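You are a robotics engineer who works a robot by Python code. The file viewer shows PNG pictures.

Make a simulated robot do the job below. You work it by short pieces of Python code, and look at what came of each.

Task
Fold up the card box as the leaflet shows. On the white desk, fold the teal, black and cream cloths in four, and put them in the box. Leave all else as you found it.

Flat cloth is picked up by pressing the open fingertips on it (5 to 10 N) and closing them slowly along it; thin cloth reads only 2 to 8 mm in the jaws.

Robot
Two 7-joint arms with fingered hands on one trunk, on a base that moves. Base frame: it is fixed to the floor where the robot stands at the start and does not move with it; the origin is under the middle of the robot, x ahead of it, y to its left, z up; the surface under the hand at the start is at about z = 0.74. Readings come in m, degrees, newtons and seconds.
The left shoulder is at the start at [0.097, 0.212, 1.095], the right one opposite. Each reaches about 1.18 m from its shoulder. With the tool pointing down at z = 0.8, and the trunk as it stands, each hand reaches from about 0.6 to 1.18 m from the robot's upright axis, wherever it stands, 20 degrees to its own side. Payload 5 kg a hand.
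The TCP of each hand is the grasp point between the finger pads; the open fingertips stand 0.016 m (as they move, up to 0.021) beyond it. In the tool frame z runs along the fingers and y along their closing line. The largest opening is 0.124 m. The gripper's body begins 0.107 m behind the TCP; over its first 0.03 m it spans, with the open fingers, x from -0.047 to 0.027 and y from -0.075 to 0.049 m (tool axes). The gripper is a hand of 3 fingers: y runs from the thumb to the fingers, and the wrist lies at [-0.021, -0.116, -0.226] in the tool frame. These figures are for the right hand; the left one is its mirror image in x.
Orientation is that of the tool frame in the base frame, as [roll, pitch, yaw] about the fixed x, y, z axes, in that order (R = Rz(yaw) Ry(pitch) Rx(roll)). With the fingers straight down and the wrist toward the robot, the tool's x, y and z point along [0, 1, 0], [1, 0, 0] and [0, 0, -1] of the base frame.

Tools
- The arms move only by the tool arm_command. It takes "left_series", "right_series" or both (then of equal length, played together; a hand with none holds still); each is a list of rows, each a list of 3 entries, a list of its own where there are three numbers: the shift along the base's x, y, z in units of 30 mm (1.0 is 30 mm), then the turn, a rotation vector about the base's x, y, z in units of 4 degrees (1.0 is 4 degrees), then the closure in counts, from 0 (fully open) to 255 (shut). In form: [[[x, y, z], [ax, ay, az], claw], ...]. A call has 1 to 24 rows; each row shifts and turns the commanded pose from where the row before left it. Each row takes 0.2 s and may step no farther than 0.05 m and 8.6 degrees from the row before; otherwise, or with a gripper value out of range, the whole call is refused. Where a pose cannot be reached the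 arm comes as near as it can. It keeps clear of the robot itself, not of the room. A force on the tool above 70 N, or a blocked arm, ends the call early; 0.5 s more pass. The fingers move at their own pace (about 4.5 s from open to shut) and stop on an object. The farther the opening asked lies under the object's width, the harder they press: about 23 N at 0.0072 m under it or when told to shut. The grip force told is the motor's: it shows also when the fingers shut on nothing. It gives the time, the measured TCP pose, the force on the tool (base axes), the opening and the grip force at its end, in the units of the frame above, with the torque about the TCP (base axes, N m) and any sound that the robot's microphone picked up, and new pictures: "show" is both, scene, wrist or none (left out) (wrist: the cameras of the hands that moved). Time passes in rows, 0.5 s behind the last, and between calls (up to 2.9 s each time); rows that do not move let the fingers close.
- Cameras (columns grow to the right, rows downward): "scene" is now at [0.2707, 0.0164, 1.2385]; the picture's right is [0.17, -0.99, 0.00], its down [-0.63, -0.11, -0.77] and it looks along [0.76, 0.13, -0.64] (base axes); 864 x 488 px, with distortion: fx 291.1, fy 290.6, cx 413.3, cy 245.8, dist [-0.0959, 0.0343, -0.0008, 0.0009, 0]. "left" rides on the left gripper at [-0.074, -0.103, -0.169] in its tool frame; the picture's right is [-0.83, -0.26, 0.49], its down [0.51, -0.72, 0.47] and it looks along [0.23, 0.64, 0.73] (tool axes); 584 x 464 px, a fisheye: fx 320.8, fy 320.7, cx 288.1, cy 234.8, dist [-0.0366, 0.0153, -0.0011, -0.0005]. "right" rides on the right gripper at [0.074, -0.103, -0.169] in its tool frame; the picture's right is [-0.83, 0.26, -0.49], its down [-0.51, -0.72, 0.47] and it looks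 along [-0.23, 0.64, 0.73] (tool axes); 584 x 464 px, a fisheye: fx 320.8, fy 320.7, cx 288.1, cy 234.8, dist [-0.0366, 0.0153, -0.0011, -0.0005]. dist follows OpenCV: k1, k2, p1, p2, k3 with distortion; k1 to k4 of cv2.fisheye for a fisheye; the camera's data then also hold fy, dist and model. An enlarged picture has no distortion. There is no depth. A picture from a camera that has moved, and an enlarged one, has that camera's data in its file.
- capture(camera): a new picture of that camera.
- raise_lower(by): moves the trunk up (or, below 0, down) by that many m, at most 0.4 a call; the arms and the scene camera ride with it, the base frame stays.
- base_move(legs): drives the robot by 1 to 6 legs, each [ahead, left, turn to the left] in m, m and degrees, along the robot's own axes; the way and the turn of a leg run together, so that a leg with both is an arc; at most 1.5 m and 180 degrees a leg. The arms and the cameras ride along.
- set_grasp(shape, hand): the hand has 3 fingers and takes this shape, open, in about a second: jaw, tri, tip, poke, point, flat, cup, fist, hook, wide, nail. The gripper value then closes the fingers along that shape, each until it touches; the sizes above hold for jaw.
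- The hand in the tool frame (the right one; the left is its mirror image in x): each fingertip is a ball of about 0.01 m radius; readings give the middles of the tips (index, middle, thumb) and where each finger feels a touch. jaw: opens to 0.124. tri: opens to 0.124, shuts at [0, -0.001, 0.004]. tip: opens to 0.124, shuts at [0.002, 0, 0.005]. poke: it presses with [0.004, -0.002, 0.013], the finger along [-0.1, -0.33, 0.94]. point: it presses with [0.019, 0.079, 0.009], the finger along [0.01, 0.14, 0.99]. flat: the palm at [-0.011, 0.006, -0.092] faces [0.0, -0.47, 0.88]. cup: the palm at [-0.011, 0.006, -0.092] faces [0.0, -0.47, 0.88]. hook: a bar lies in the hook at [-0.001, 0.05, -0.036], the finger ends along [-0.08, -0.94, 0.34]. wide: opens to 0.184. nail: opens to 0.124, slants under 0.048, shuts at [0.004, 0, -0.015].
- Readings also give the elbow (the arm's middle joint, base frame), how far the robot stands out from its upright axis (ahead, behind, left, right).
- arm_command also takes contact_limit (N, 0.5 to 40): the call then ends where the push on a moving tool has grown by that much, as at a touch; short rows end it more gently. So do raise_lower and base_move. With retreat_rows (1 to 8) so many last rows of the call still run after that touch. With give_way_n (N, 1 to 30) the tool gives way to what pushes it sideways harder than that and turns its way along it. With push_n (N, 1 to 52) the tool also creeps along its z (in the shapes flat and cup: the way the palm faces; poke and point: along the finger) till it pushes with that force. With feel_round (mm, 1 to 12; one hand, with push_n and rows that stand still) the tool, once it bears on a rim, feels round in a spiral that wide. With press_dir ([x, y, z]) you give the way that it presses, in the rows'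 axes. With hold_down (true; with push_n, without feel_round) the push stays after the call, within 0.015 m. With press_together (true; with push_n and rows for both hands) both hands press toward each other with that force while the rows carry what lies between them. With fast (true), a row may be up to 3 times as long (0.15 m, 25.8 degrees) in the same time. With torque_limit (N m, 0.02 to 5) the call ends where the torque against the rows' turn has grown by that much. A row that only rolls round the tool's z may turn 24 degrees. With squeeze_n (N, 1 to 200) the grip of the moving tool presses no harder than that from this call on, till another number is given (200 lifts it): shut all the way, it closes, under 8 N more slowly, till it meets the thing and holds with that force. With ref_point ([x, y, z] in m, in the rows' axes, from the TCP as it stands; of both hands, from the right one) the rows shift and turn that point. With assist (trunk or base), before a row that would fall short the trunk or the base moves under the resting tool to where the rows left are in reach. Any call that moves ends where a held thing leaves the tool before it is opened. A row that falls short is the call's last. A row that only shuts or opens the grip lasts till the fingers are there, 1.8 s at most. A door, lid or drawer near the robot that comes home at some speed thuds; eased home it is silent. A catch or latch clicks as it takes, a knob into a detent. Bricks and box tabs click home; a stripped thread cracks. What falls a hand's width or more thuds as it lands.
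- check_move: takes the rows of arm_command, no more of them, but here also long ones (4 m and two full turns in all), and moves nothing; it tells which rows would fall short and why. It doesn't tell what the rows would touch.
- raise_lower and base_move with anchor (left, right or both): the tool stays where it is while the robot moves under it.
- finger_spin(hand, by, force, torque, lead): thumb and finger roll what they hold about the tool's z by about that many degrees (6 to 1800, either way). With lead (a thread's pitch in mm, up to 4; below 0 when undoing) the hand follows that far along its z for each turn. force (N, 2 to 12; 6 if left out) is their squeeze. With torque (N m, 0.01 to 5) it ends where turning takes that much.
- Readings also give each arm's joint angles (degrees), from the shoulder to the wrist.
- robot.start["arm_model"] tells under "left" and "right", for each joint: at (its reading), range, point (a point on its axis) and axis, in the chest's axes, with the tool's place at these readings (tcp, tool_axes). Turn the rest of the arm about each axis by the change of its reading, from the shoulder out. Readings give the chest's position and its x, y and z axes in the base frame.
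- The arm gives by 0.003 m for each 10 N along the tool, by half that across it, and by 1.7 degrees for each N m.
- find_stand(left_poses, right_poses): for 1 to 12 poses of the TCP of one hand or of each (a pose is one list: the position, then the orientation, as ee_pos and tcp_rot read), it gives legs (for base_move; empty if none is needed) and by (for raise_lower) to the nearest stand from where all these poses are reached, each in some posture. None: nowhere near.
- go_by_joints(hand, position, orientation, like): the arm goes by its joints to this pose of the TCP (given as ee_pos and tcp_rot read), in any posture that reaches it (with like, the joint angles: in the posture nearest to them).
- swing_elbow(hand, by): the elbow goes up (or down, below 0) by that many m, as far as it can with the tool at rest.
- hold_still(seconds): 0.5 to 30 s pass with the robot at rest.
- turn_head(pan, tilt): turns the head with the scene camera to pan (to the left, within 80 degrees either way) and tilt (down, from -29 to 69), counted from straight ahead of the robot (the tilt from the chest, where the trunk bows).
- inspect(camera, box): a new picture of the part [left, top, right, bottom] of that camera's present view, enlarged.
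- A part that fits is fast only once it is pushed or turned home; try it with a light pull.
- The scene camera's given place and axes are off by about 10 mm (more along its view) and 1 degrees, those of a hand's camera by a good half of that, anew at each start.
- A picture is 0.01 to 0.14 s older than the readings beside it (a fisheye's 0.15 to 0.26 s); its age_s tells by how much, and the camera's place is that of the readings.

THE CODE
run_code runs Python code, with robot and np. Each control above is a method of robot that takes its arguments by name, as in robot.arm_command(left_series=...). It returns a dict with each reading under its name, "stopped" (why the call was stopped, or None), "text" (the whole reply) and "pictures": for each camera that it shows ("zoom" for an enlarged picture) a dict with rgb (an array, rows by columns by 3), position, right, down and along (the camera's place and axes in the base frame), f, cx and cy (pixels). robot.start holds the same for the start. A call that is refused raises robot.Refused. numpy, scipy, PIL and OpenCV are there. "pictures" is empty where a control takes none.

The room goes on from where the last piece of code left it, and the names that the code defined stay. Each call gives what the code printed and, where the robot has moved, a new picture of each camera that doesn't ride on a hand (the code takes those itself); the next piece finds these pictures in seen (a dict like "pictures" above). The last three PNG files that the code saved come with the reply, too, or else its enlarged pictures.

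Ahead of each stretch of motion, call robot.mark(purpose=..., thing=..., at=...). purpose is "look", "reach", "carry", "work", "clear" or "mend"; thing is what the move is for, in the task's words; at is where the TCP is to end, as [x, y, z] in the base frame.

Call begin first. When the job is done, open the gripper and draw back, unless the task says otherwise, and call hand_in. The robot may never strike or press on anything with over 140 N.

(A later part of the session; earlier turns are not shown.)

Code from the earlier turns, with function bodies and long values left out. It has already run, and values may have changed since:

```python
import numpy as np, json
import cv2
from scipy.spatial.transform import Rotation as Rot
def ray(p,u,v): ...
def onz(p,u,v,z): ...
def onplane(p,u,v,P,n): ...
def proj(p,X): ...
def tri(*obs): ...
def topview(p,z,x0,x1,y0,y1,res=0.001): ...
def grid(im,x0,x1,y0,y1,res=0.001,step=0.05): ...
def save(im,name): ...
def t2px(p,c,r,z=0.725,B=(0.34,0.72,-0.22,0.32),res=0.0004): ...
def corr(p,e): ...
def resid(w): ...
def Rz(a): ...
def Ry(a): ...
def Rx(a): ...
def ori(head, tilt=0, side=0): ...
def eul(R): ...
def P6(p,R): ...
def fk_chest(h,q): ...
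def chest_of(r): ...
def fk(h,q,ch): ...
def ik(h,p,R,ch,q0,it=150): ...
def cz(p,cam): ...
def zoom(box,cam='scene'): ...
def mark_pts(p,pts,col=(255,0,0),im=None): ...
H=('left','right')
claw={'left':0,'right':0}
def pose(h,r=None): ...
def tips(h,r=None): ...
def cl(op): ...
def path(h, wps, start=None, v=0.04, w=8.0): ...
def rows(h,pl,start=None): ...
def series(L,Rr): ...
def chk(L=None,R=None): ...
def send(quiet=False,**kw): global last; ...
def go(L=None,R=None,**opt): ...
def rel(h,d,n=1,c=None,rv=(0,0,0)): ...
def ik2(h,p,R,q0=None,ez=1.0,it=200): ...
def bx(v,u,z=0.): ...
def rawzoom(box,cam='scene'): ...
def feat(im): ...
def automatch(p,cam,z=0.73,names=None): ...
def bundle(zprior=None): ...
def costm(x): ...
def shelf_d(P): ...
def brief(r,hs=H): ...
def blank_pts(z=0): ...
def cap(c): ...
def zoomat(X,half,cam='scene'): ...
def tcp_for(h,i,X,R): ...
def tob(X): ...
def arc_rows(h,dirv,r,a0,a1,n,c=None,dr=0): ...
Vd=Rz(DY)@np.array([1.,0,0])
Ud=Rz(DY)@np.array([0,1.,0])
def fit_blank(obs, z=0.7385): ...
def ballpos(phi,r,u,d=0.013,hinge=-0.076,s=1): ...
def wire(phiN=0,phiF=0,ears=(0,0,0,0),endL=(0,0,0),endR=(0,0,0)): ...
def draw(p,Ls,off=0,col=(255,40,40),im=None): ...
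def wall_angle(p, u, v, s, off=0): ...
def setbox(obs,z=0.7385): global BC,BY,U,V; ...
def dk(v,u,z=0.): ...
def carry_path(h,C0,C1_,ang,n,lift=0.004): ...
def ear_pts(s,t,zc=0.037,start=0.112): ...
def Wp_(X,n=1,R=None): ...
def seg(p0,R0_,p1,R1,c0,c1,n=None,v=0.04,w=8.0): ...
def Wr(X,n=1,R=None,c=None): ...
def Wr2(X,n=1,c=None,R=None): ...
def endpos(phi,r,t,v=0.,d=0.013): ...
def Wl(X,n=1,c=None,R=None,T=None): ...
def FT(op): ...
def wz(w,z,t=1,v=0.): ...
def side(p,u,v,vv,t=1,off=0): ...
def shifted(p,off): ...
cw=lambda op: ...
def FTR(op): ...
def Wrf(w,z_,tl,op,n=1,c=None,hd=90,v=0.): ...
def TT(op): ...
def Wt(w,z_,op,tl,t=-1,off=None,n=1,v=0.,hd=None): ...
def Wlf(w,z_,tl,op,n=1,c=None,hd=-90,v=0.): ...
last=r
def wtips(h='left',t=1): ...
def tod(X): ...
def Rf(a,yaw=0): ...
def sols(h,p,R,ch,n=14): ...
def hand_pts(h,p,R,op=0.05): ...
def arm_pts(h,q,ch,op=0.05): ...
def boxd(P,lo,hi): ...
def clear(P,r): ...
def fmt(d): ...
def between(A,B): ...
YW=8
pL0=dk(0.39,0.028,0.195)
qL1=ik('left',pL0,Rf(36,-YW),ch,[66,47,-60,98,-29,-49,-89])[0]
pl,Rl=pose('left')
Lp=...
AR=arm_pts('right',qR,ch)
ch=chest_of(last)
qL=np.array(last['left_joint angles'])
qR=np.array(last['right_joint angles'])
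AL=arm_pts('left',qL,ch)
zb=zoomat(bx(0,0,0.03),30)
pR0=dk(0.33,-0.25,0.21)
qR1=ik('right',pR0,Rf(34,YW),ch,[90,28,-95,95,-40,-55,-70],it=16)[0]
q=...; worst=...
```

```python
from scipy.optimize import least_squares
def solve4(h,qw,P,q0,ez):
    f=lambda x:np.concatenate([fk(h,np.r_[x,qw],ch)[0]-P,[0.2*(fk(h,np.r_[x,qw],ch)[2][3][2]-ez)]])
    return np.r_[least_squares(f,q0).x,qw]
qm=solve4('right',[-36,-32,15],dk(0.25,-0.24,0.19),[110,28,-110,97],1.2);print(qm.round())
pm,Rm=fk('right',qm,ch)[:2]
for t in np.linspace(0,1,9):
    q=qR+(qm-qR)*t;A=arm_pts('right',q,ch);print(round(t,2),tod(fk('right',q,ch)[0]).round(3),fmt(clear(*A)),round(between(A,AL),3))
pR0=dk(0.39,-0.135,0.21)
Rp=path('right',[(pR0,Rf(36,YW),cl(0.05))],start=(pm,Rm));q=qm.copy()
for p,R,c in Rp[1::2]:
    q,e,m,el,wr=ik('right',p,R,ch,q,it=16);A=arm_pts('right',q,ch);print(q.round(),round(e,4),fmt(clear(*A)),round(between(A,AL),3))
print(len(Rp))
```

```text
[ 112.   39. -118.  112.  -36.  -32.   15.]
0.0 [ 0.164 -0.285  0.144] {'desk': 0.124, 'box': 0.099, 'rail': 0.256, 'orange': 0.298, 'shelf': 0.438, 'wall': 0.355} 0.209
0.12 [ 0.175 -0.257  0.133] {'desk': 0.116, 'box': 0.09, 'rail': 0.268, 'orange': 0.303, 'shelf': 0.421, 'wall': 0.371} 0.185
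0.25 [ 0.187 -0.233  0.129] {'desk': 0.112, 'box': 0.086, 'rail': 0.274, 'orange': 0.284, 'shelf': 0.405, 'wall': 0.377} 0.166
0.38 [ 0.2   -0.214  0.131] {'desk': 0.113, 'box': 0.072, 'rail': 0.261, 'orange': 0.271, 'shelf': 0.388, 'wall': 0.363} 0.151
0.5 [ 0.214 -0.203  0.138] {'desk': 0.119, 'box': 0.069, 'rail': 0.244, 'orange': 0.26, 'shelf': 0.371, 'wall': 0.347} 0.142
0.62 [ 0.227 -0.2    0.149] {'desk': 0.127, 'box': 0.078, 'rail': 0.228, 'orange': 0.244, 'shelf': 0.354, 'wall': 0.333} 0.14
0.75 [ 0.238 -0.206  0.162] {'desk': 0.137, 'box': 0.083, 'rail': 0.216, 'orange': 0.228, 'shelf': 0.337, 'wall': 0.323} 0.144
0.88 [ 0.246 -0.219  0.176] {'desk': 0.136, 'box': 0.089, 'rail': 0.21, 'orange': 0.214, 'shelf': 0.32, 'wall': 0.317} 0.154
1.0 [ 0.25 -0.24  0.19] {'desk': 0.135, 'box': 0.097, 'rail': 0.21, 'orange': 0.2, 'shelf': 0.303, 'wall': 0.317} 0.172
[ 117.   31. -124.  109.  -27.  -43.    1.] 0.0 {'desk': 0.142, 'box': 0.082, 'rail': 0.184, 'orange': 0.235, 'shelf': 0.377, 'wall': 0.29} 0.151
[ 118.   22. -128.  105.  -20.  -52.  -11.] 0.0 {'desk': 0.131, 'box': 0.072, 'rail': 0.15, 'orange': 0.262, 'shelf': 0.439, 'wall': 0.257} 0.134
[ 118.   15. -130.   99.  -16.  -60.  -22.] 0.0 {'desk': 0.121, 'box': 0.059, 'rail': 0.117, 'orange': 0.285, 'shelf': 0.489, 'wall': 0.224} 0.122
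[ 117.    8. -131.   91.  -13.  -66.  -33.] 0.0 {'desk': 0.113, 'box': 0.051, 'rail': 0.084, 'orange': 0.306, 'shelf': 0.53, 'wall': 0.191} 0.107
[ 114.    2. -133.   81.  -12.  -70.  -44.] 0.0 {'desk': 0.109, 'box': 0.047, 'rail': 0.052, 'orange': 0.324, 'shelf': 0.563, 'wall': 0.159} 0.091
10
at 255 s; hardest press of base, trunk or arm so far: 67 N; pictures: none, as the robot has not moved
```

```python
qm=solve4('right',[-30,-34,-20],dk(0.27,-0.25,0.20),[95,30,-95,100],1.08);print(qm.round())
pm,Rm=fk('right',qm,ch)[:2];worst=1
for t in np.linspace(0,1,9):
    q=qR+(qm-qR)*t;A=arm_pts('right',q,ch);d=clear(*A);b=between(A,AL);worst=min(worst,b,min(d.values()));print(tod(fk('right',q,ch)[0]).round(3),end=' ')
print(worst)
if worst>0.05:
    robot.mark(purpose='reach',thing='teal cloth',at=list(pR0))
    r=robot.go_by_joints(hand='right',position=[float(x) for x in pm],orientation=[float(x) for x in eul(Rm)],like=[float(x) for x in qm]);last=r;brief(r)
    Rp=path('right',[(pR0,Rf(36,YW),cl(0.05))]);q=np.array(last['right_joint angles']);ch=chest_of(last)
    for p,R,c in Rp[1::2]:
        q,e,m,el,wr=ik('right',p,R,ch,q,it=16);A=arm_pts('right',q,ch);print(q.round(),round(e,4),fmt(clear(*A)),round(between(A,AL),3))
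    chk(None,Rp)
```

```text
[ 91.  41. -95. 110. -30. -34. -20.]
[ 0.164 -0.285  0.144] [ 0.173 -0.235  0.131] [ 0.186 -0.194  0.129] [ 0.203 -0.166  0.137] [ 0.222 -0.153  0.152] [ 0.24  -0.157  0.168] [ 0.256 -0.176  0.183] [ 0.267 -0.209  0.194] [ 0.27 -0.25  0.2 ] 0.07236765358356194
t 259.0 stopped: None
left [0.6882, 0.3807, 0.9312] [-53.5, -0.1, -92.1] F [-1.1, -1.8, 0.2] op 0.0466 g 0.0 elb [0.172, 0.639, 1.119] q [94.8, 51.6, -104.9, 95.4, -41.8, -54.6, -52.9]
right [0.598, 0.0917, 0.9366] [-69.0, 58.6, -65.0] F [-0.1, -0.2, 0.0] op 0.0466 g 0.0 elb [0.213, -0.4259, 1.069] q [89.0, 41.2, -92.0, 110.5, -28.5, -33.2, -22.8]
[ 94.  34. -98. 106. -26. -44. -35.] 0.0 {'desk': 0.131, 'box': 0.077, 'rail': 0.154, 'orange': 0.162, 'shelf': 0.308, 'wall': 0.261} 0.157
[  96.   26. -102.   99.  -25.  -52.  -46.] 0.0 {'desk': 0.121, 'box': 0.059, 'rail': 0.12, 'orange': 0.182, 'shelf': 0.369, 'wall': 0.227} 0.137
[  98.   19. -105.   91.  -25.  -59.  -56.] 0.0 {'desk': 0.113, 'box': 0.051, 'rail': 0.085, 'orange': 0.197, 'shelf': 0.426, 'wall': 0.192} 0.114
[  98.   12. -108.   81.  -27.  -63.  -65.] 0.0 {'desk': 0.109, 'box': 0.047, 'rail': 0.052, 'orange': 0.214, 'shelf': 0.479, 'wall': 0.159} 0.091
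8 rows: every row is in reach
right fingertips at the last pose, as now bent (base frame): [[0.731, 0.217, 0.922], [0.725, 0.239, 0.922], [0.69, 0.215, 0.976]]
at 259 s; hardest press of base, trunk or arm so far: 67 N; pictures: scene
```

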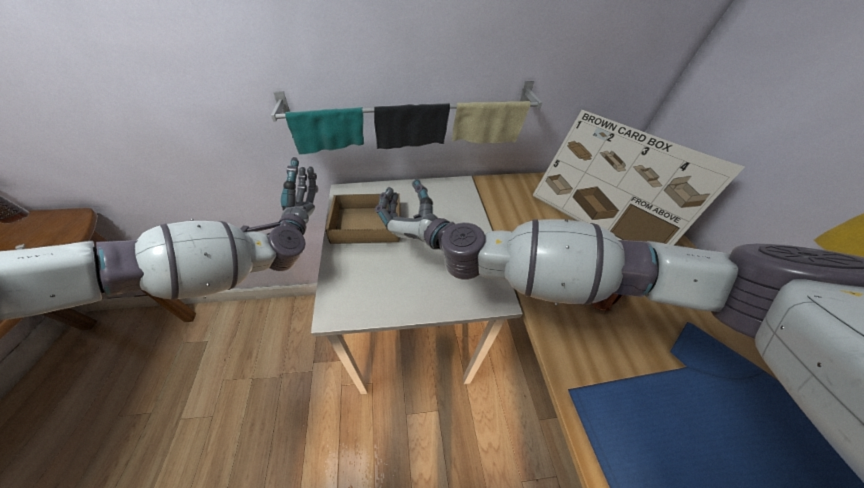

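```python
ZT=zoom([275,100,380,160]);ZB=zoom([360,95,465,155]);ZC=zoom([440,92,545,152]);R0pic=cap('right')
robot.mark(purpose='reach',thing='teal cloth',at=list(pR0))
r=go(None,Rp)
l=cap('left');r_=cap('right')
zl=zoomat(dk(0.485,0.02,0.21),75,'left');zr=zoomat(dk(0.485,-0.135,0.215),75,'right')
save(np.hstack([zl['rgb'],zr['rgb']]),'lr.png');save(ZT['rgb'],'zt.png')
zs=zoom([275,100,420,215]);save(zs['rgb'],'zs.png')
```

```text
t 261.4 stopped: None
right [0.7061, 0.2192, 0.9457] [-53.8, 0.2, -75.9] F [0.0, -0.7, -0.9] op 0.0496 g 0.0 elb [0.3232, -0.1999, 1.0918] q [98.7, 11.5, -108.4, 80.8, -26.8, -63.4, -63.5]
at 261 s; hardest press of base, trunk or arm so far: 67 N; pictures: scene, lr.png, zt.png, zs.png
```

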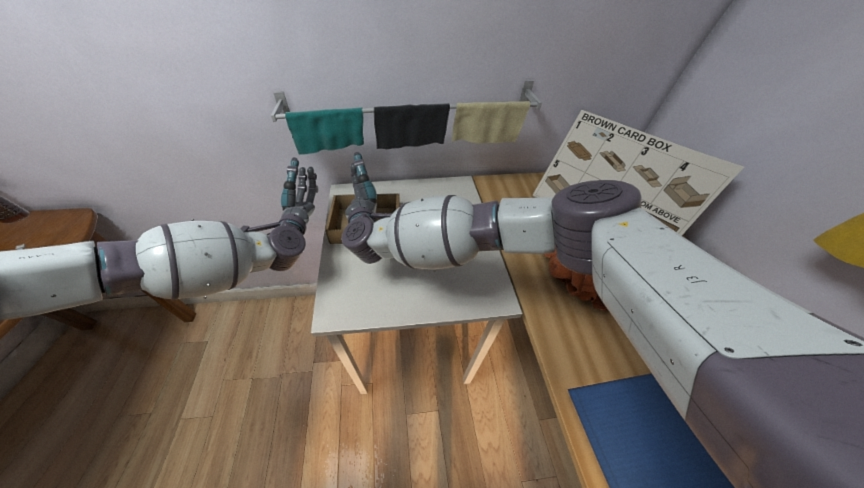

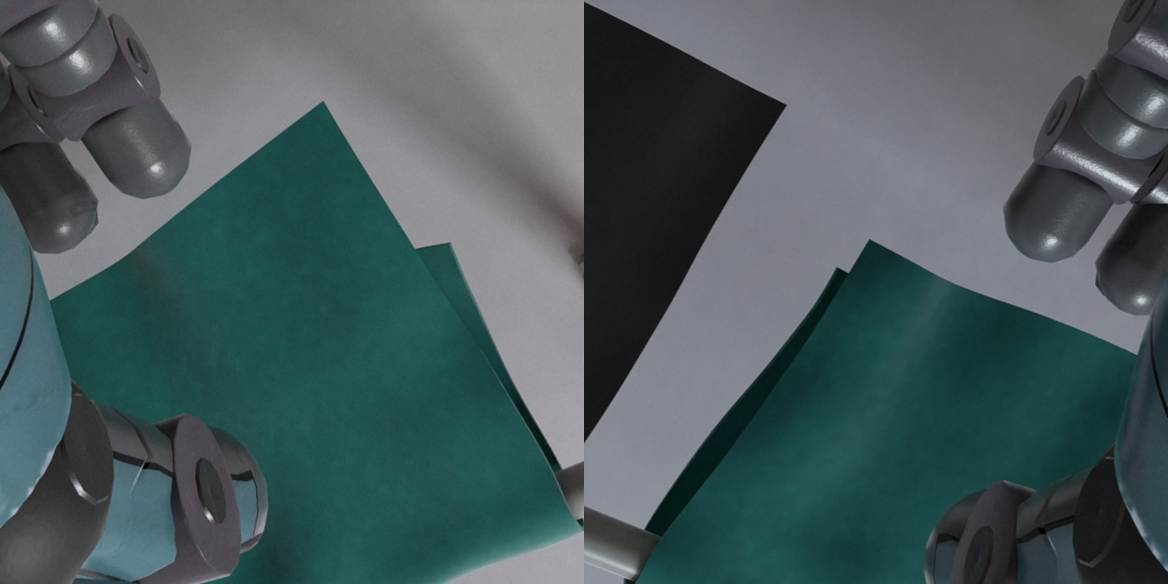

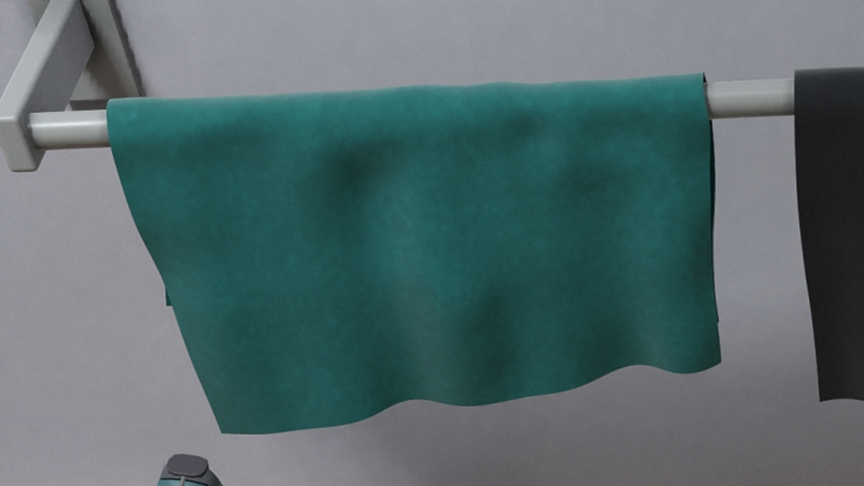

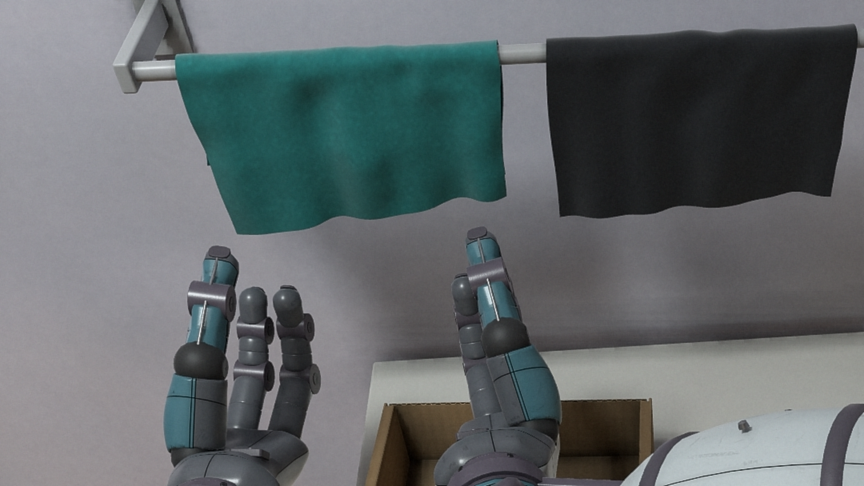

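```python
for n,o in(('FL',((ZT,221,433),(zl,324,101))),('BL',((ZT,166,305),(zl,452,243))),('FR',((ZT,721,362),(zr,286,239))),('BR',((ZT,719,322),(zr,253,267))),('blk',((ZT,820,402),(zr,203,104)))):
    X,e=tri(*o);print(n,tod(X).round(4),e)
def curve_tri(pa,A,pb,Bp):
    Bp=np.array(Bp,float);Bd=np.concatenate([np.linspace(Bp[i],Bp[i+1],15) for i in range(len(Bp)-1)])
    for a in A:
        rs=[tri((pa,*a),(pb,*b)) for b in Bd];k=int(np.argmin([x[1][0] for x in rs]));print('  ',a,Bd[k].round(),tod(rs[k][0]).round(4),rs[k][1])
curve_tri(ZT,[(260,434),(300,431),(340,427)],zl,[(324,101),(230,172),(135,250),(100,274),(52,299)])
curve_tri(ZT,[(700,372),(675,373),(640,365),(610,374),(580,388)],zr,[(286,239),(355,278),(390,292),(460,316),(552,354)])
im=mark_pts(zs,np.vstack([tips('left'),tips('right')]));save(im,'zs.png')
save(np.hstack([mark_pts(zl,tips('left')),mark_pts(zr,tips('right'))]),'lr.png')
print([tod(x).round(4) for x in tips('left')],[tod(x).round(4) for x in tips('right')])
```

```text
FL [0.4911 0.0541 0.1772] [0.002, 0.002]
BL [0.5016 0.0618 0.2265] [0.0015, 0.0015]
FR [ 0.4768 -0.1469  0.2076] [0.0018, 0.0018]
BR [ 0.4869 -0.1475  0.2185] [0.0019, 0.0019]
blk [ 0.474  -0.183   0.1896] [0.0013, 0.0013]
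   (260, 434) [290. 126.] [0.4917 0.0408 0.1772] [0.0, 0.0]
   (300, 431) [243. 162.] [0.4897 0.0246 0.1791] [0.0003, 0.0003]
   (340, 427) [196. 200.] [0.4869 0.008  0.1816] [0.0003, 0.0003]
   (700, 372) [330. 264.] [ 0.4691 -0.1377  0.2077] [0.0003, 0.0003]
   (675, 373) [365. 282.] [ 0.4691 -0.1278  0.2075] [0.0001, 0.0001]
   (640, 365) [400. 295.] [ 0.4778 -0.114   0.2066] [0.0001, 0.0001]
   (610, 374) [440. 309.] [ 0.4765 -0.1024  0.2044] [0.0002, 0.0002]
   (580, 388) [486. 327.] [ 0.4711 -0.0907  0.2022] [0.0001, 0.0001]
[array([0.4152, 0.0333, 0.1689]), array([0.4122, 0.0088, 0.1685]), array([0.3726, 0.0301, 0.2251])] [array([ 0.416 , -0.1391,  0.1847]), array([ 0.4122, -0.1165,  0.1836]), array([ 0.3727, -0.1375,  0.24  ])]
at 261 s; hardest press of base, trunk or arm so far: 67 N; pictures: zs.png, lr.png
```

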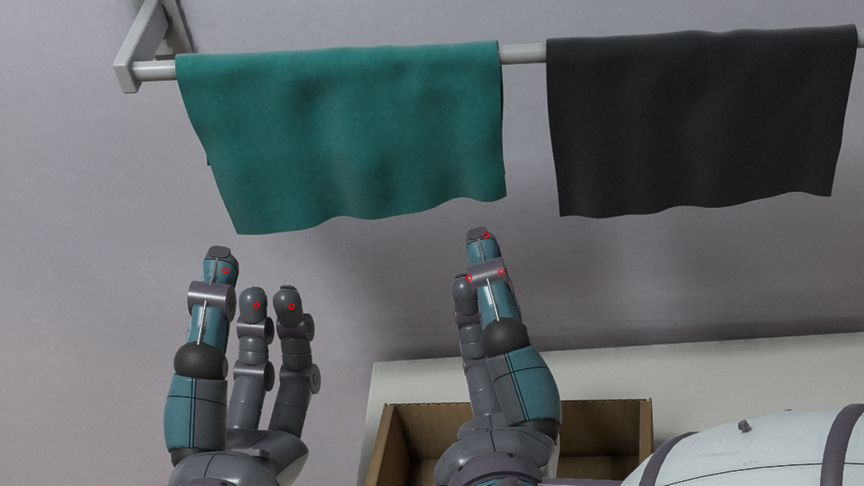

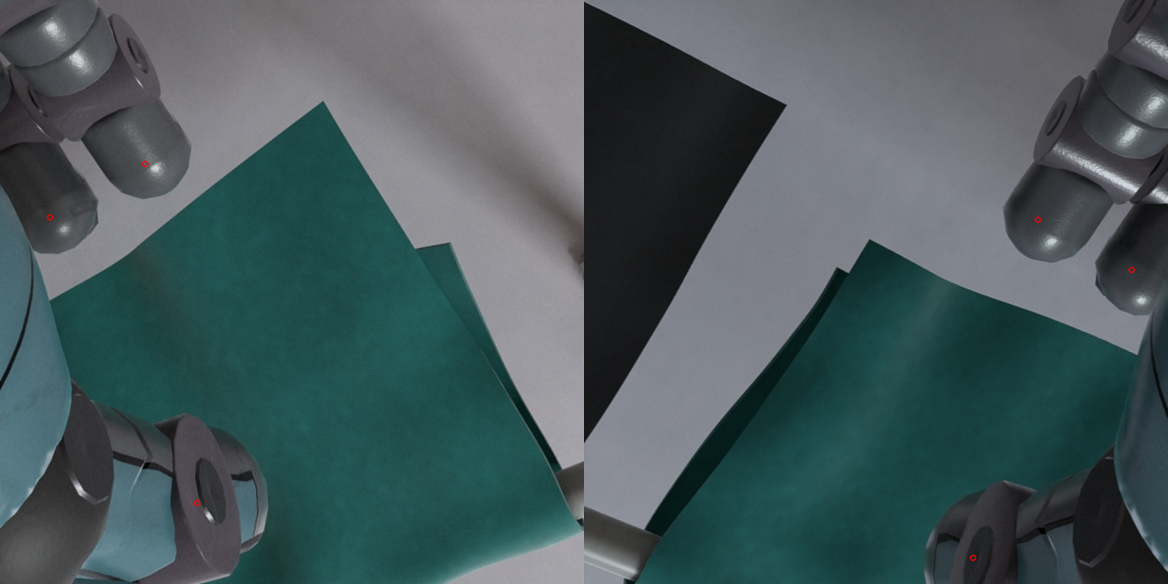

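```python
uv=proj(R0pic,[dk(0.49,-0.145,0.205)])[0];print(uv,tod(R0pic['position']),tod(zr['position']),tod(zl['position']))
x0,y0=int(uv[0])-50,int(uv[1])-50
im=cv2.resize(R0pic['rgb'][max(0,y0):y0+100,max(0,x0):x0+100],None,fx=8,fy=8,interpolation=cv2.INTER_CUBIC);print(x0,y0)
save(im,'a.png');save(R0pic['rgb'],'b.png')
```

```text
[246.7136 287.7984] [ 0.1048 -0.3815  0.1573] [ 0.2007 -0.2347  0.1928] [0.1988 0.1332 0.1775]
196 237
at 261 s; hardest press of base, trunk or arm so far: 67 N; pictures: a.png, b.png
```

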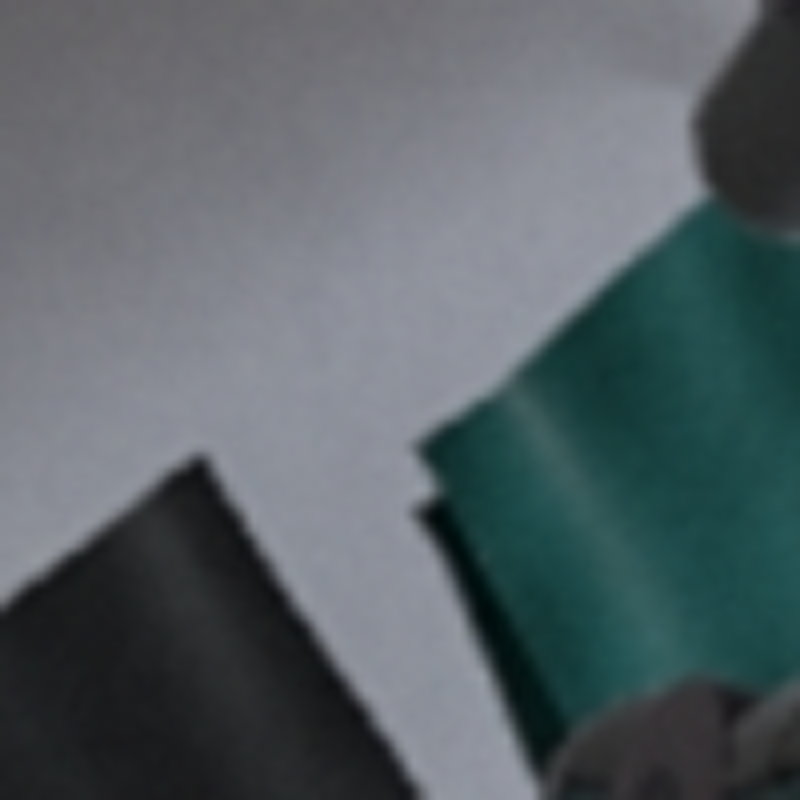

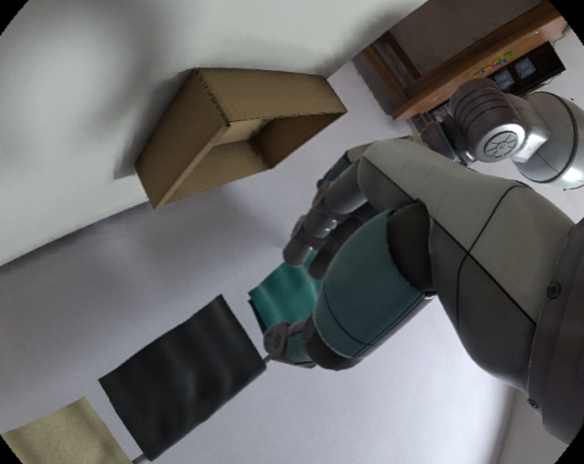

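```python
f=lambda u,v:(196+(u+0.5)/8-0.5,237+(v+0.5)/8-0.5)
for n,a,b in(('FR',f(413,447),(286,239)),('BR',f(412,511),(253,267)),('blk',f(204,450),(203,104))):
    X,e=tri((R0pic,*a),(zr,*b));print(n,tod(X).round(4),e)
for vv in (0.48,0.49,0.50): print(vv,[tod(onplane(zr,u,v,dk(vv,0),Vd)).round(4)[1:] for u,v in((286,239),(365,282),(400,295),(253,267))])
for vv in (0.48,0.49): print(vv,[tod(onplane(zl,u,v,dk(vv,0),Vd)).round(4)[1:] for u,v in((324,101),(260,150),(196,200))])
```

```text
FR [ 0.499  -0.1422  0.2108] [0.0014, 0.0014]
BR [ 0.5105 -0.1426  0.2224] [0.0012, 0.0012]
blk [ 0.4966 -0.1806  0.1911] [0.0014, 0.0014]
0.48 [array([-0.1478,  0.2084]), array([-0.1234,  0.2081]), array([-0.113 ,  0.2066]), array([-0.1514,  0.2184])]
0.49 [array([-0.1446,  0.2089]), array([-0.1194,  0.2086]), array([-0.1086,  0.207 ]), array([-0.1484,  0.2193])]
0.5 [array([-0.1415,  0.2095]), array([-0.1154,  0.2092]), array([-0.1043,  0.2075]), array([-0.1454,  0.2203])]
0.48 [array([0.0557, 0.1759]), array([0.0341, 0.1786]), array([0.0112, 0.1818])]
0.49 [array([0.0529, 0.1758]), array([0.0306, 0.1787]), array([0.0069, 0.182 ])]
at 261 s; hardest press of base, trunk or arm so far: 67 N; pictures: none, as the robot has not moved
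```

```python
def IX(h,op): return np.array([0.0085*(1 if h=='right' else -1),op/2+0.0098,0.005])
def Hk(h,v,u,z_,a,op,n=1,c=None,yaw=YW):
    R=Rf(a,yaw*(1 if h=='right' else -1));return (dk(v,u,z_)-R@IX(h,op),R,cl(op) if c is None else c,n)
uL,uR=0.036,-0.1265
L=[Hk('left',0.46,uL,0.160,38,0.048,2,c=claw['left']),Hk('left',0.510,uL,0.160,40,0.048,3,c=claw['left']),Hk('left',0.509,uL,0.181,40,0.048,2,c=claw['left'])]
Rr=[Hk('right',0.46,uR,0.188,38,0.05,2),Hk('right',0.507,uR,0.190,40,0.05,3),Hk('right',0.506,uR,0.205,40,0.05,2)]
for h,W_ in(('left',L),('right',Rr)): print(fmt(clear(*hand_pts(h,W_[1][0],W_[1][1]))))
robot.mark(purpose='reach',thing='teal cloth',at=list(Rr[-1][0]))
r=go(path('left',L),path('right',Rr))
def handzoom(name='lr.png',half=60):
    global zl,zr
    zl=zoomat(pose('left')[0],half,'left');zr=zoomat(pose('right')[0],half,'right');save(np.hstack([zl['rgb'],zr['rgb']]),name)
handzoom(half=75)
zs=zoom([275,100,385,175]);save(zs['rgb'],'zs.png')
print([tod(x).round(4) for x in tips('left')],[tod(x).round(4) for x in tips('right')])
```

```text
{'desk': 0.079, 'box': 0.044, 'rail': 0.004, 'orange': 0.633, 'shelf': 1.119, 'wall': 0.064}
{'desk': 0.105, 'box': 0.043, 'rail': -0.011, 'orange': 0.409, 'shelf': 0.971, 'wall': 0.068}
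t 263.3 stopped: None
left [0.781, 0.3934, 0.9407] [-50.4, 0.1, -92.2] F [-0.8, -1.8, 0.3] op 0.0466 g 0.1 elb [0.2139, 0.5941, 1.109] q [95.6, 44.2, -102.7, 78.6, -46.6, -47.5, -45.1]
right [0.7936, 0.2412, 0.9651] [-50.2, -0.5, -76.4] F [0.3, -0.4, 0.0] op 0.0496 g 0.1 elb [0.328, -0.1341, 1.094] q [99.2, 3.7, -107.4, 61.4, -30.2, -54.1, -57.8]
[array([0.5092, 0.0361, 0.1808]), array([0.5062, 0.0117, 0.1803]), array([0.4637, 0.0332, 0.2346])] [array([ 0.5068, -0.1266,  0.2058]), array([ 0.5032, -0.1039,  0.2044]), array([ 0.4601, -0.1243,  0.2582])]
at 263 s; hardest press of base, trunk or arm so far: 67 N; pictures: scene, lr.png, zs.png
```

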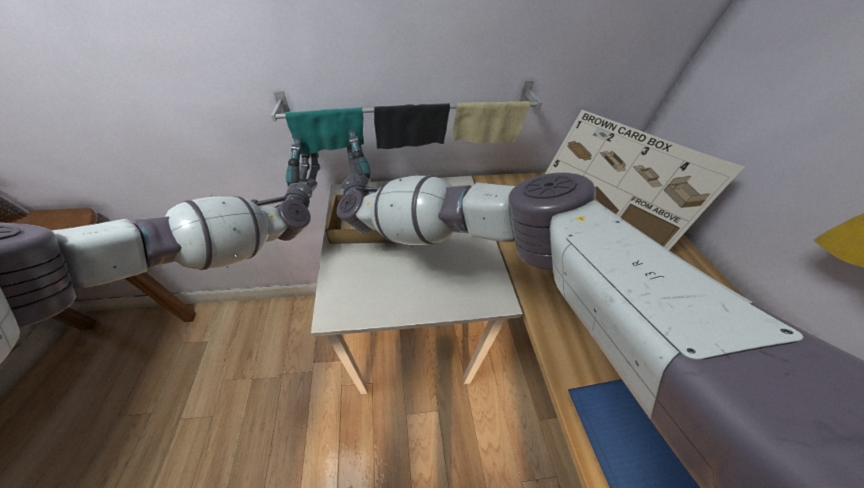

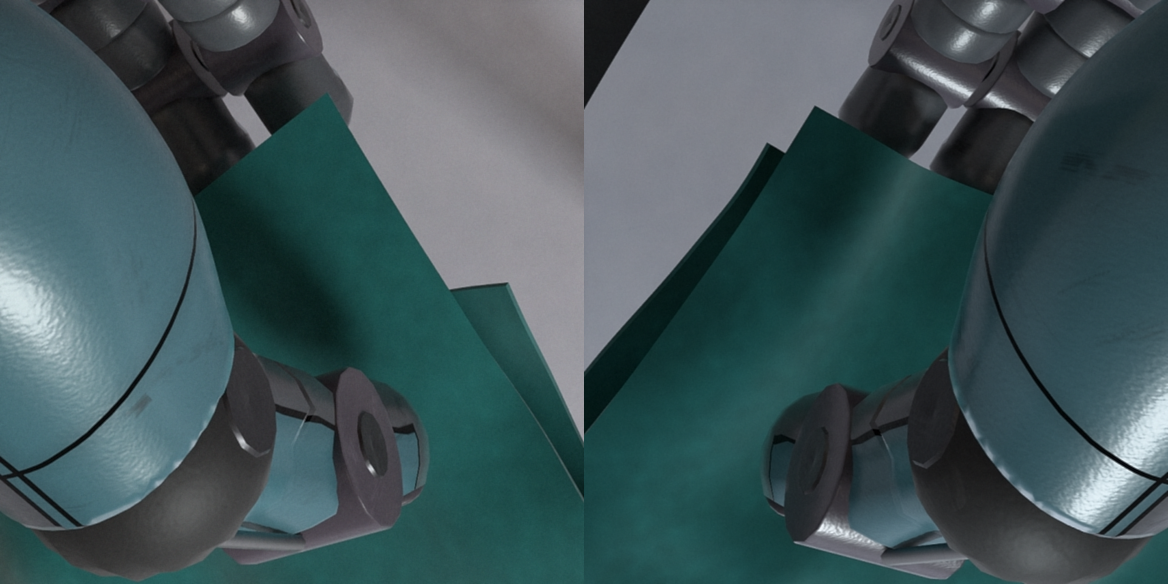

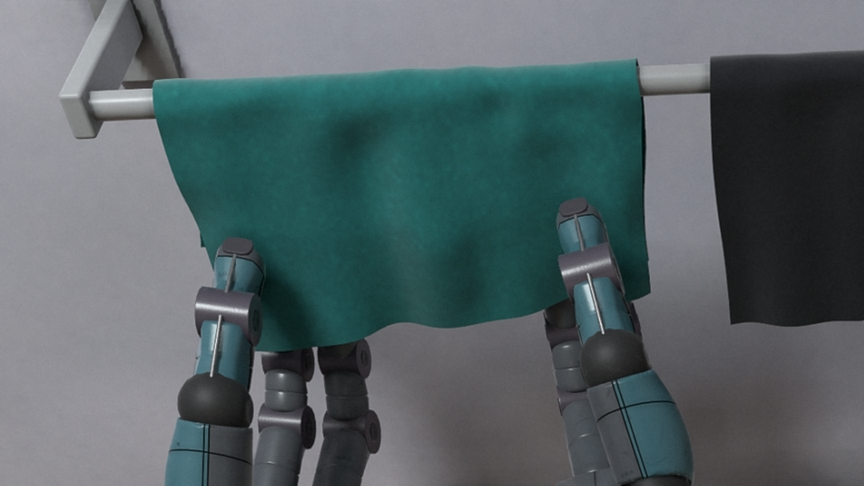

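```python
L=[Hk('left',0.494,uL-0.001,0.185,40,0.046,2,c=claw['left']),Hk('left',0.484,uL-0.002,0.189,40,0.03,3),Hk('left',0.479,uL-0.002,0.190,40,0.015,3),Hk('left',0.478,uL-0.002,0.191,40,0.002,3,c=255),Hk('left',0.478,uL-0.002,0.191,40,0.002,3,c=255)]
Rr=[Hk('right',0.490,uR,0.210,40,0.05,2),Hk('right',0.480,uR,0.217,40,0.033,3),Hk('right',0.475,uR,0.219,40,0.017,3),Hk('right',0.474,uR,0.220,40,0.002,3,c=255),Hk('right',0.474,uR,0.220,40,0.002,3,c=255)]
def ramp(P,c0):
    # spread claw changes evenly over the rows of each leg
    out=list(P);i=0
    while i<len(out):
        j=i
        while j+1<len(out) and out[j+1][2]==out[i][2]: j+=1
        c1=out[i][2];n=min(j-i+1,3)
        for k in range(n): out[i+k]=(out[i+k][0],out[i+k][1],int(round(c0+(c1-c0)*(k+1)/n)))
        c0=c1;i=j+1
    return out
robot.mark(purpose='reach',thing='teal cloth',at=list(Rr[-1][0]))
r=go(ramp(path('left',L),claw['left']),ramp(path('right',Rr),claw['right']),squeeze_n=15)
handzoom(half=60)
zs=zoom([275,100,385,175]);save(zs['rgb'],'zs.png')
```

```text
t 266.5 stopped: None
left [0.7642, 0.388, 0.9331] [-49.9, 0.1, -92.2] F [-1.0, -2.8, 0.3] op 0.0 g 15.1 elb [0.2072, 0.599, 1.102] q [94.2, 45.0, -102.3, 80.8, -47.4, -49.4, -45.8]
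right [0.7754, 0.2413, 0.9619] [-50.1, 0.5, -75.8] F [0.0, 0.4, 0.0] op 0.0 g 14.8 elb [0.3269, -0.146, 1.0901] q [98.6, 5.1, -106.9, 65.2, -30.9, -55.9, -58.0]
   left_mean force : [-0.95, -2.41, 0.32]
   right_mean force : [0.04, -0.13, 0.0]
at 267 s; hardest press of base, trunk or arm so far: 67 N; pictures: scene, lr.png, zs.png
```

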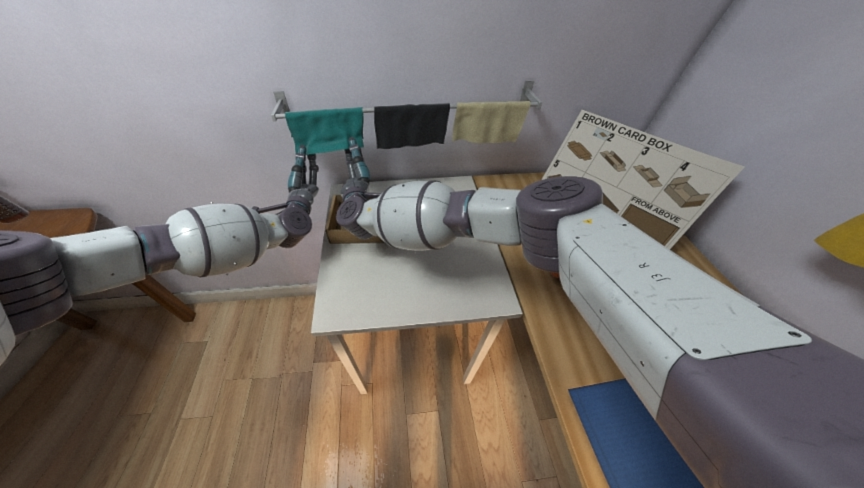

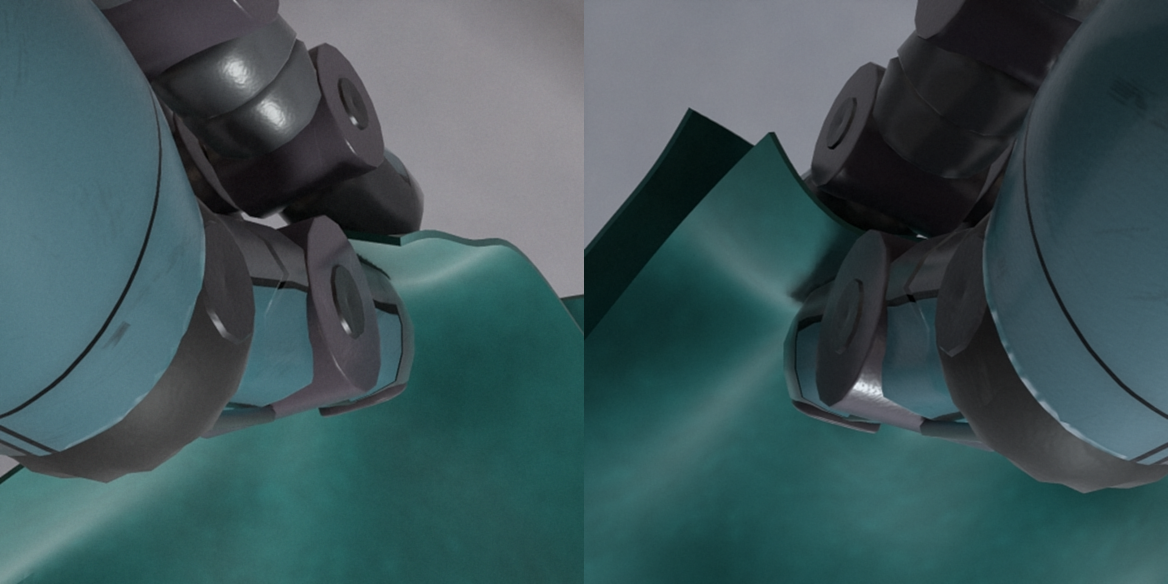

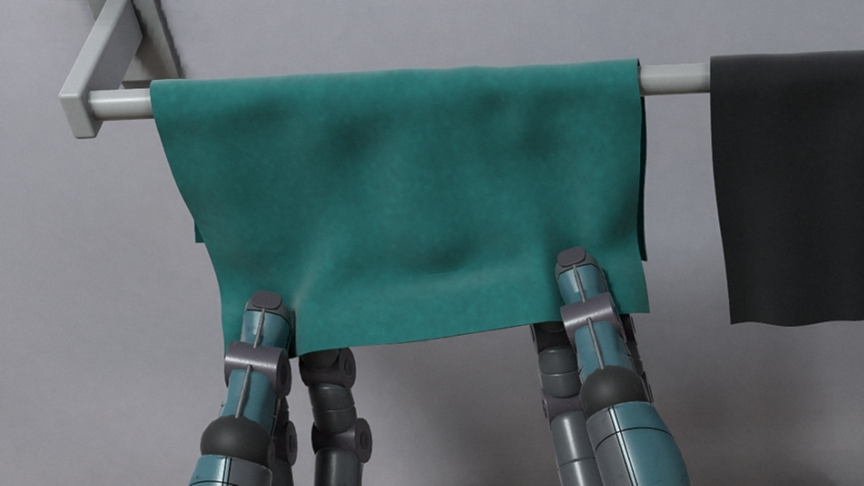

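```python
OR=np.array([0.004,-0.003,0.007])
def both(W,sp=0.150,yaw=6,c=255):
    L=[];Rr=[]
    for w in W:
        u,v,z_,a=w[:4];n=w[4] if len(w)>4 else 1;cc=w[5] if len(w)>5 else c
        L.append((dk(v,u+sp/2,z_),Rf(a,-yaw),cc,n));Rr.append((dk(v,u-sp/2,z_)+OR,Rf(a,yaw),cc,n))
    return L,Rr
def path2(L,Rr):
    # same number of rows per leg for both hands
    A=[];B_=[];sl=pose('left');sr=pose('right')
    for l,r_ in zip(L,Rr):
        n=max(len(path('left',[l],start=sl)),len(path('right',[r_],start=sr)))
        A+=path('left',[l[:3]+(n,)],start=sl);B_+=path('right',[r_[:3]+(n,)],start=sr);sl=l[:2];sr=r_[:2]
    return A,B_
def sim(Lp,Rp,step=2):
    ch=chest_of(last);q={h:np.array(last[h+'_joint angles']) for h in H};w={};mb=1;mm=999
    n=max(len(Lp or []),len(Rp or []))
    for i in list(range(0,n,step))+[n-1]:
        A={}
        for h,P in(('left',Lp),('right',Rp)):
            op=0.03
            if P:
                p,R,c=P[min(i,len(P)-1)];q[h],e,m,el,wr=ik(h,p,R,ch,q[h],it=16);mm=min(mm,m);op=0.124*(1-c/255)
                if e>0.003: print('ik err',h,i,e)
            A[h]=arm_pts(h,q[h],ch,op)
            if P:
                for k,v in clear(*A[h]).items(): w[h[0]+'_'+k]=min(w.get(h[0]+'_'+k,9),v)
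        mb=min(mb,between(A['left'],A['right']))
    print({k:round(float(v),3) for k,v in w.items() if v<0.12},'between',round(mb,3),'margin',round(mm),{h:q[h].round().tolist() for h in H})
UC=-0.29
Lp,Rp=path2(*both([(-0.046,0.43,0.265,25,3),(-0.047,0.385,0.35,3,4),(-0.05,0.32,0.42,-18,4),(-0.09,0.26,0.40,-28,3),(-0.20,0.15,0.32,-38,4),(UC,0.06,0.24,-45,5)]))
sim(Lp,Rp);chk(Lp,Rp)
```

```text
{'l_box': 0.071, 'l_rail': 0.003, 'l_wall': 0.11, 'r_box': 0.08, 'r_rail': 0.005, 'r_wall': 0.112} between 0.027 margin 15 {'left': [125.0, 33.0, -103.0, 126.0, 83.0, -79.0, -86.0], 'right': [116.0, 48.0, -93.0, 129.0, 80.0, -85.0, -111.0]}
23 rows: every row is in reach
left fingertips at the last pose, as now bent (base frame): [[0.386, 0.115, 0.968], [0.387, 0.09, 0.972], [0.397, 0.106, 0.98]]
right fingertips at the last pose, as now bent (base frame): [[0.408, -0.056, 0.977], [0.403, -0.032, 0.977], [0.415, -0.044, 0.987]]
at 267 s; hardest press of base, trunk or arm so far: 67 N; pictures: scene
```

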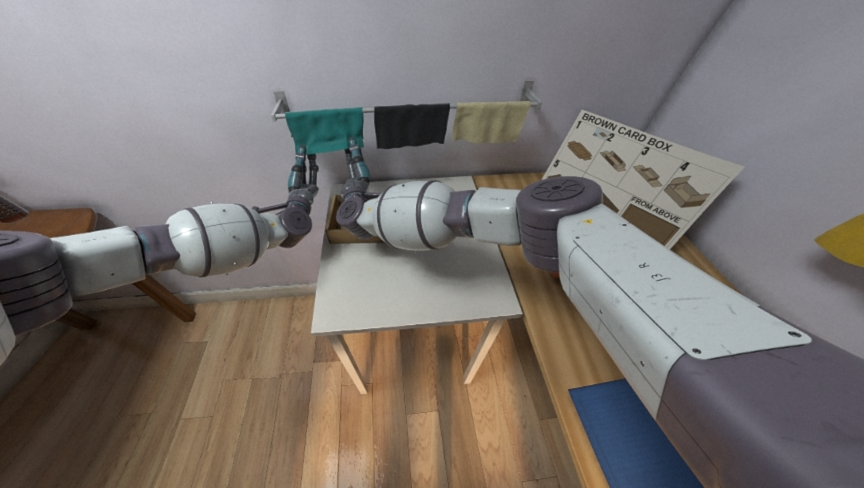

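```python
def Rg(a,h): return Rot.from_rotvec(Ud*np.radians(40-a)).as_matrix()@Rf(40,YW*(1 if h=='right' else -1))
def both(W,sp=0.150,c=255):
    L=[];Rr=[]
    for w in W:
        u,v,z_,a=w[:4];n=w[4] if len(w)>4 else 1;cc=w[5] if len(w)>5 else c
        L.append((dk(v,u+sp/2,z_),Rg(a,'left'),cc,n));Rr.append((dk(v,u-sp/2,z_)+OR,Rg(a,'right'),cc,n))
    return L,Rr
Lp,Rp=path2(*both([(-0.046,0.43,0.265,25,3),(-0.047,0.385,0.35,3,4),(-0.05,0.32,0.42,-18,4),(-0.09,0.26,0.40,-26,3),(-0.20,0.16,0.32,-34,4),(UC,0.085,0.25,-39,4),(UC,0.07,0.225,-40,2)]))
sim(Lp,Rp)
robot.mark(purpose='carry',thing='teal cloth',at=list(Rp[-1][0]))
r=go(Lp,Rp)
l=cap('left');r_=cap('right');save(np.hstack([l['rgb'],r_['rgb']]),'lr.png')
```

```text
{'l_box': 0.071, 'l_rail': 0.003, 'l_wall': 0.11, 'r_box': 0.08, 'r_rail': 0.005, 'r_wall': 0.112} between 0.078 margin 14 {'left': [124.0, 36.0, -105.0, 129.0, 73.0, -72.0, -79.0], 'right': [113.0, 52.0, -93.0, 130.0, 75.0, -76.0, -107.0]}
t 271.9 stopped: None
left [0.3964, 0.1055, 0.9612] [-129.6, -7.5, -85.3] F [-0.2, -3.0, 0.8] op 0.0 g 14.9 elb [0.278, 0.5198, 1.3559] q [133.3, 33.1, -115.8, 129.0, 75.2, -63.7, -75.4]
right [0.4148, -0.046, 0.9687] [-129.6, 7.8, -82.4] F [-0.5, 1.7, 0.0] op 0.0 g 14.9 elb [0.1961, -0.4929, 1.2499] q [117.5, 51.9, -98.0, 130.5, 75.1, -72.8, -105.7]
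at 272 s; hardest press of base, trunk or arm so far: 67 N; pictures: scene, lr.png
```

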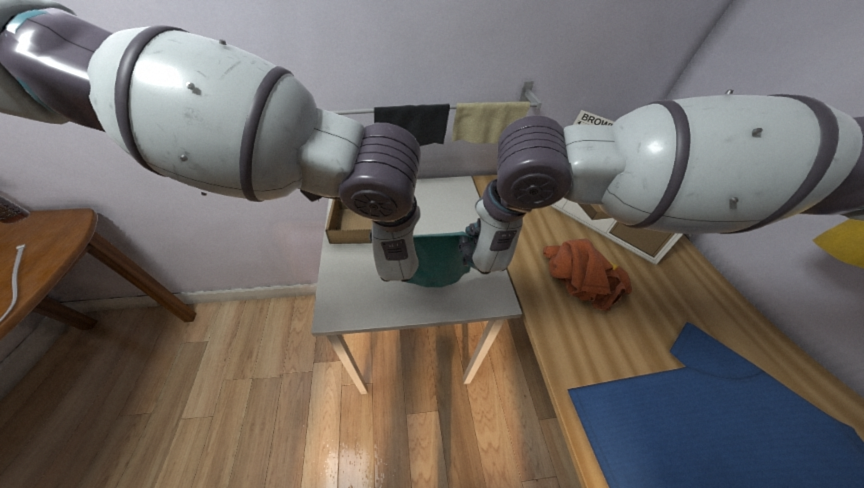

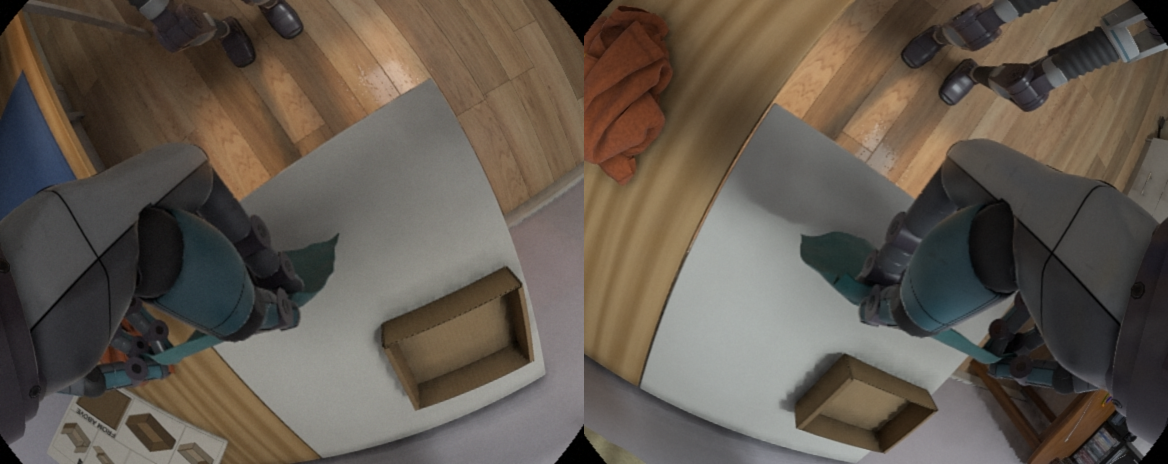

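```python
zs=zoom([370,215,520,300]);save(zs['rgb'],'zs.png')
zl=zoom([250,200,370,320],'left');zr=zoom([190,200,310,320],'right');save(np.hstack([zl['rgb'],zr['rgb']]),'lr.png')
```

```text
at 274 s; hardest press of base, trunk or arm so far: 67 N; pictures: zs.png, lr.png
```

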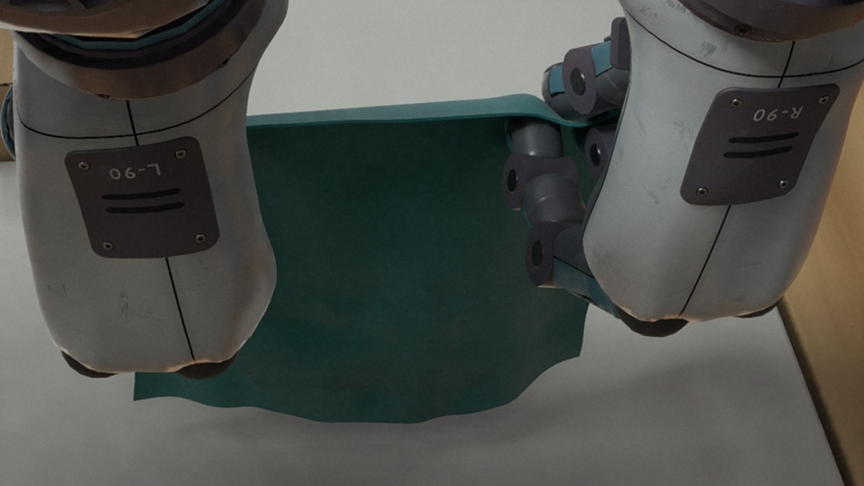

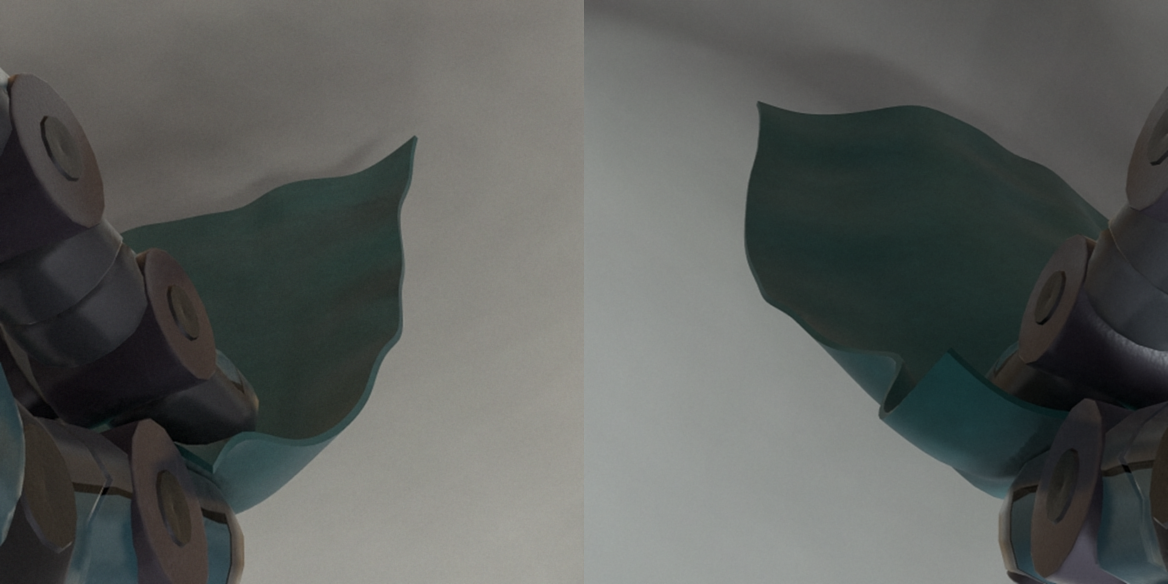

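```python
def shifted(p,d):
    q=dict(p);q['position']=np.array(p['position'])-d;return q
for n,o in(('L',((zs,134,400),(zl,416,136))),('R',((zs,580,356),(shifted(zr,OR),174,101)))):
    X,e=tri(*o);print(n,tod(X).round(4),e)
curve_tri(zs,[(500,405),(420,422),(340,422)],shifted(zr,OR),[(174,101),(230,114),(330,106),(380,125),(430,155),(470,175),(520,220)])
curve_tri(zs,[(200,405),(260,408),(320,421)],zl,[(416,136),(360,172),(290,183),(240,208),(125,231)])
print(tod(pose('left')[0]),tod(pose('right')[0]-OR))
```

```text
L [ 0.0935 -0.1983  0.0322] [0.0043, 0.0043]
R [ 0.0939 -0.4006  0.0456] [0.0021, 0.0021]
   (500, 405) [226. 113.] [ 0.1043 -0.3746 -0.0106] [0.0001, 0.0001]
   (420, 422) [433. 156.] [ 0.0761 -0.3283  0.0271] [0.0, 0.0]
   (340, 422) [520. 220.] [ 0.0798 -0.2937  0.0245] [0.0012, 0.0012]
   (200, 405) [272. 192.] [ 0.082  -0.2308  0.0466] [0.0001, 0.0001]
   (260, 408) [174. 221.] [ 0.0749 -0.2562  0.0513] [0.0, 0.0]
   (320, 421) [125. 231.] [ 0.0759 -0.2811  0.031 ] [0.003, 0.003]
[ 0.0706 -0.2159  0.2247] [ 0.0696 -0.3651  0.2252]
at 274 s; hardest press of base, trunk or arm so far: 67 N; pictures: none, as the robot has not moved
```

```python
Lp,Rp=path2(*both([(UC,0.075,0.195,-40,2),(UC,0.102,0.168,-40,2),(UC,0.135,0.134,-40,2),(UC,0.165,0.102,-40,2),(UC,0.176,0.088,-40,2)]))
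sim(Lp,Rp)
robot.mark(purpose='work',thing='teal cloth: lay it on the desk',at=list(Rp[-1][0]))
r=go(Lp,Rp)
zs=zoom([355,215,520,310]);save(zs['rgb'],'zs.png')
zl=zoom([200,130,400,330],'left');zr=zoom([180,130,380,330],'right');save(np.hstack([zl['rgb'],zr['rgb']]),'lr.png')
```

```text
{'l_desk': 0.066, 'l_box': 0.073, 'r_desk': 0.073} between 0.079 margin 14 {'left': [117.0, 32.0, -115.0, 110.0, 67.0, -59.0, -88.0], 'right': [106.0, 44.0, -100.0, 110.0, 68.0, -64.0, -115.0]}
t 276.7 stopped: None
left [0.5012, 0.1186, 0.8238] [-130.1, -7.9, -85.3] F [0.1, -3.1, 0.3] op 0.0 g 15.6 elb [0.3029, 0.498, 1.2709] q [122.0, 30.0, -121.1, 110.4, 69.2, -53.7, -85.8]
right [0.5213, -0.0342, 0.8312] [-130.0, 7.7, -82.8] F [-0.3, 2.0, 0.3] op 0.0 g 15.1 elb [0.24, -0.4408, 1.186] q [108.1, 43.4, -102.4, 110.2, 68.7, -62.5, -114.1]
at 277 s; hardest press of base, trunk or arm so far: 67 N; pictures: scene, zs.png, lr.png
```

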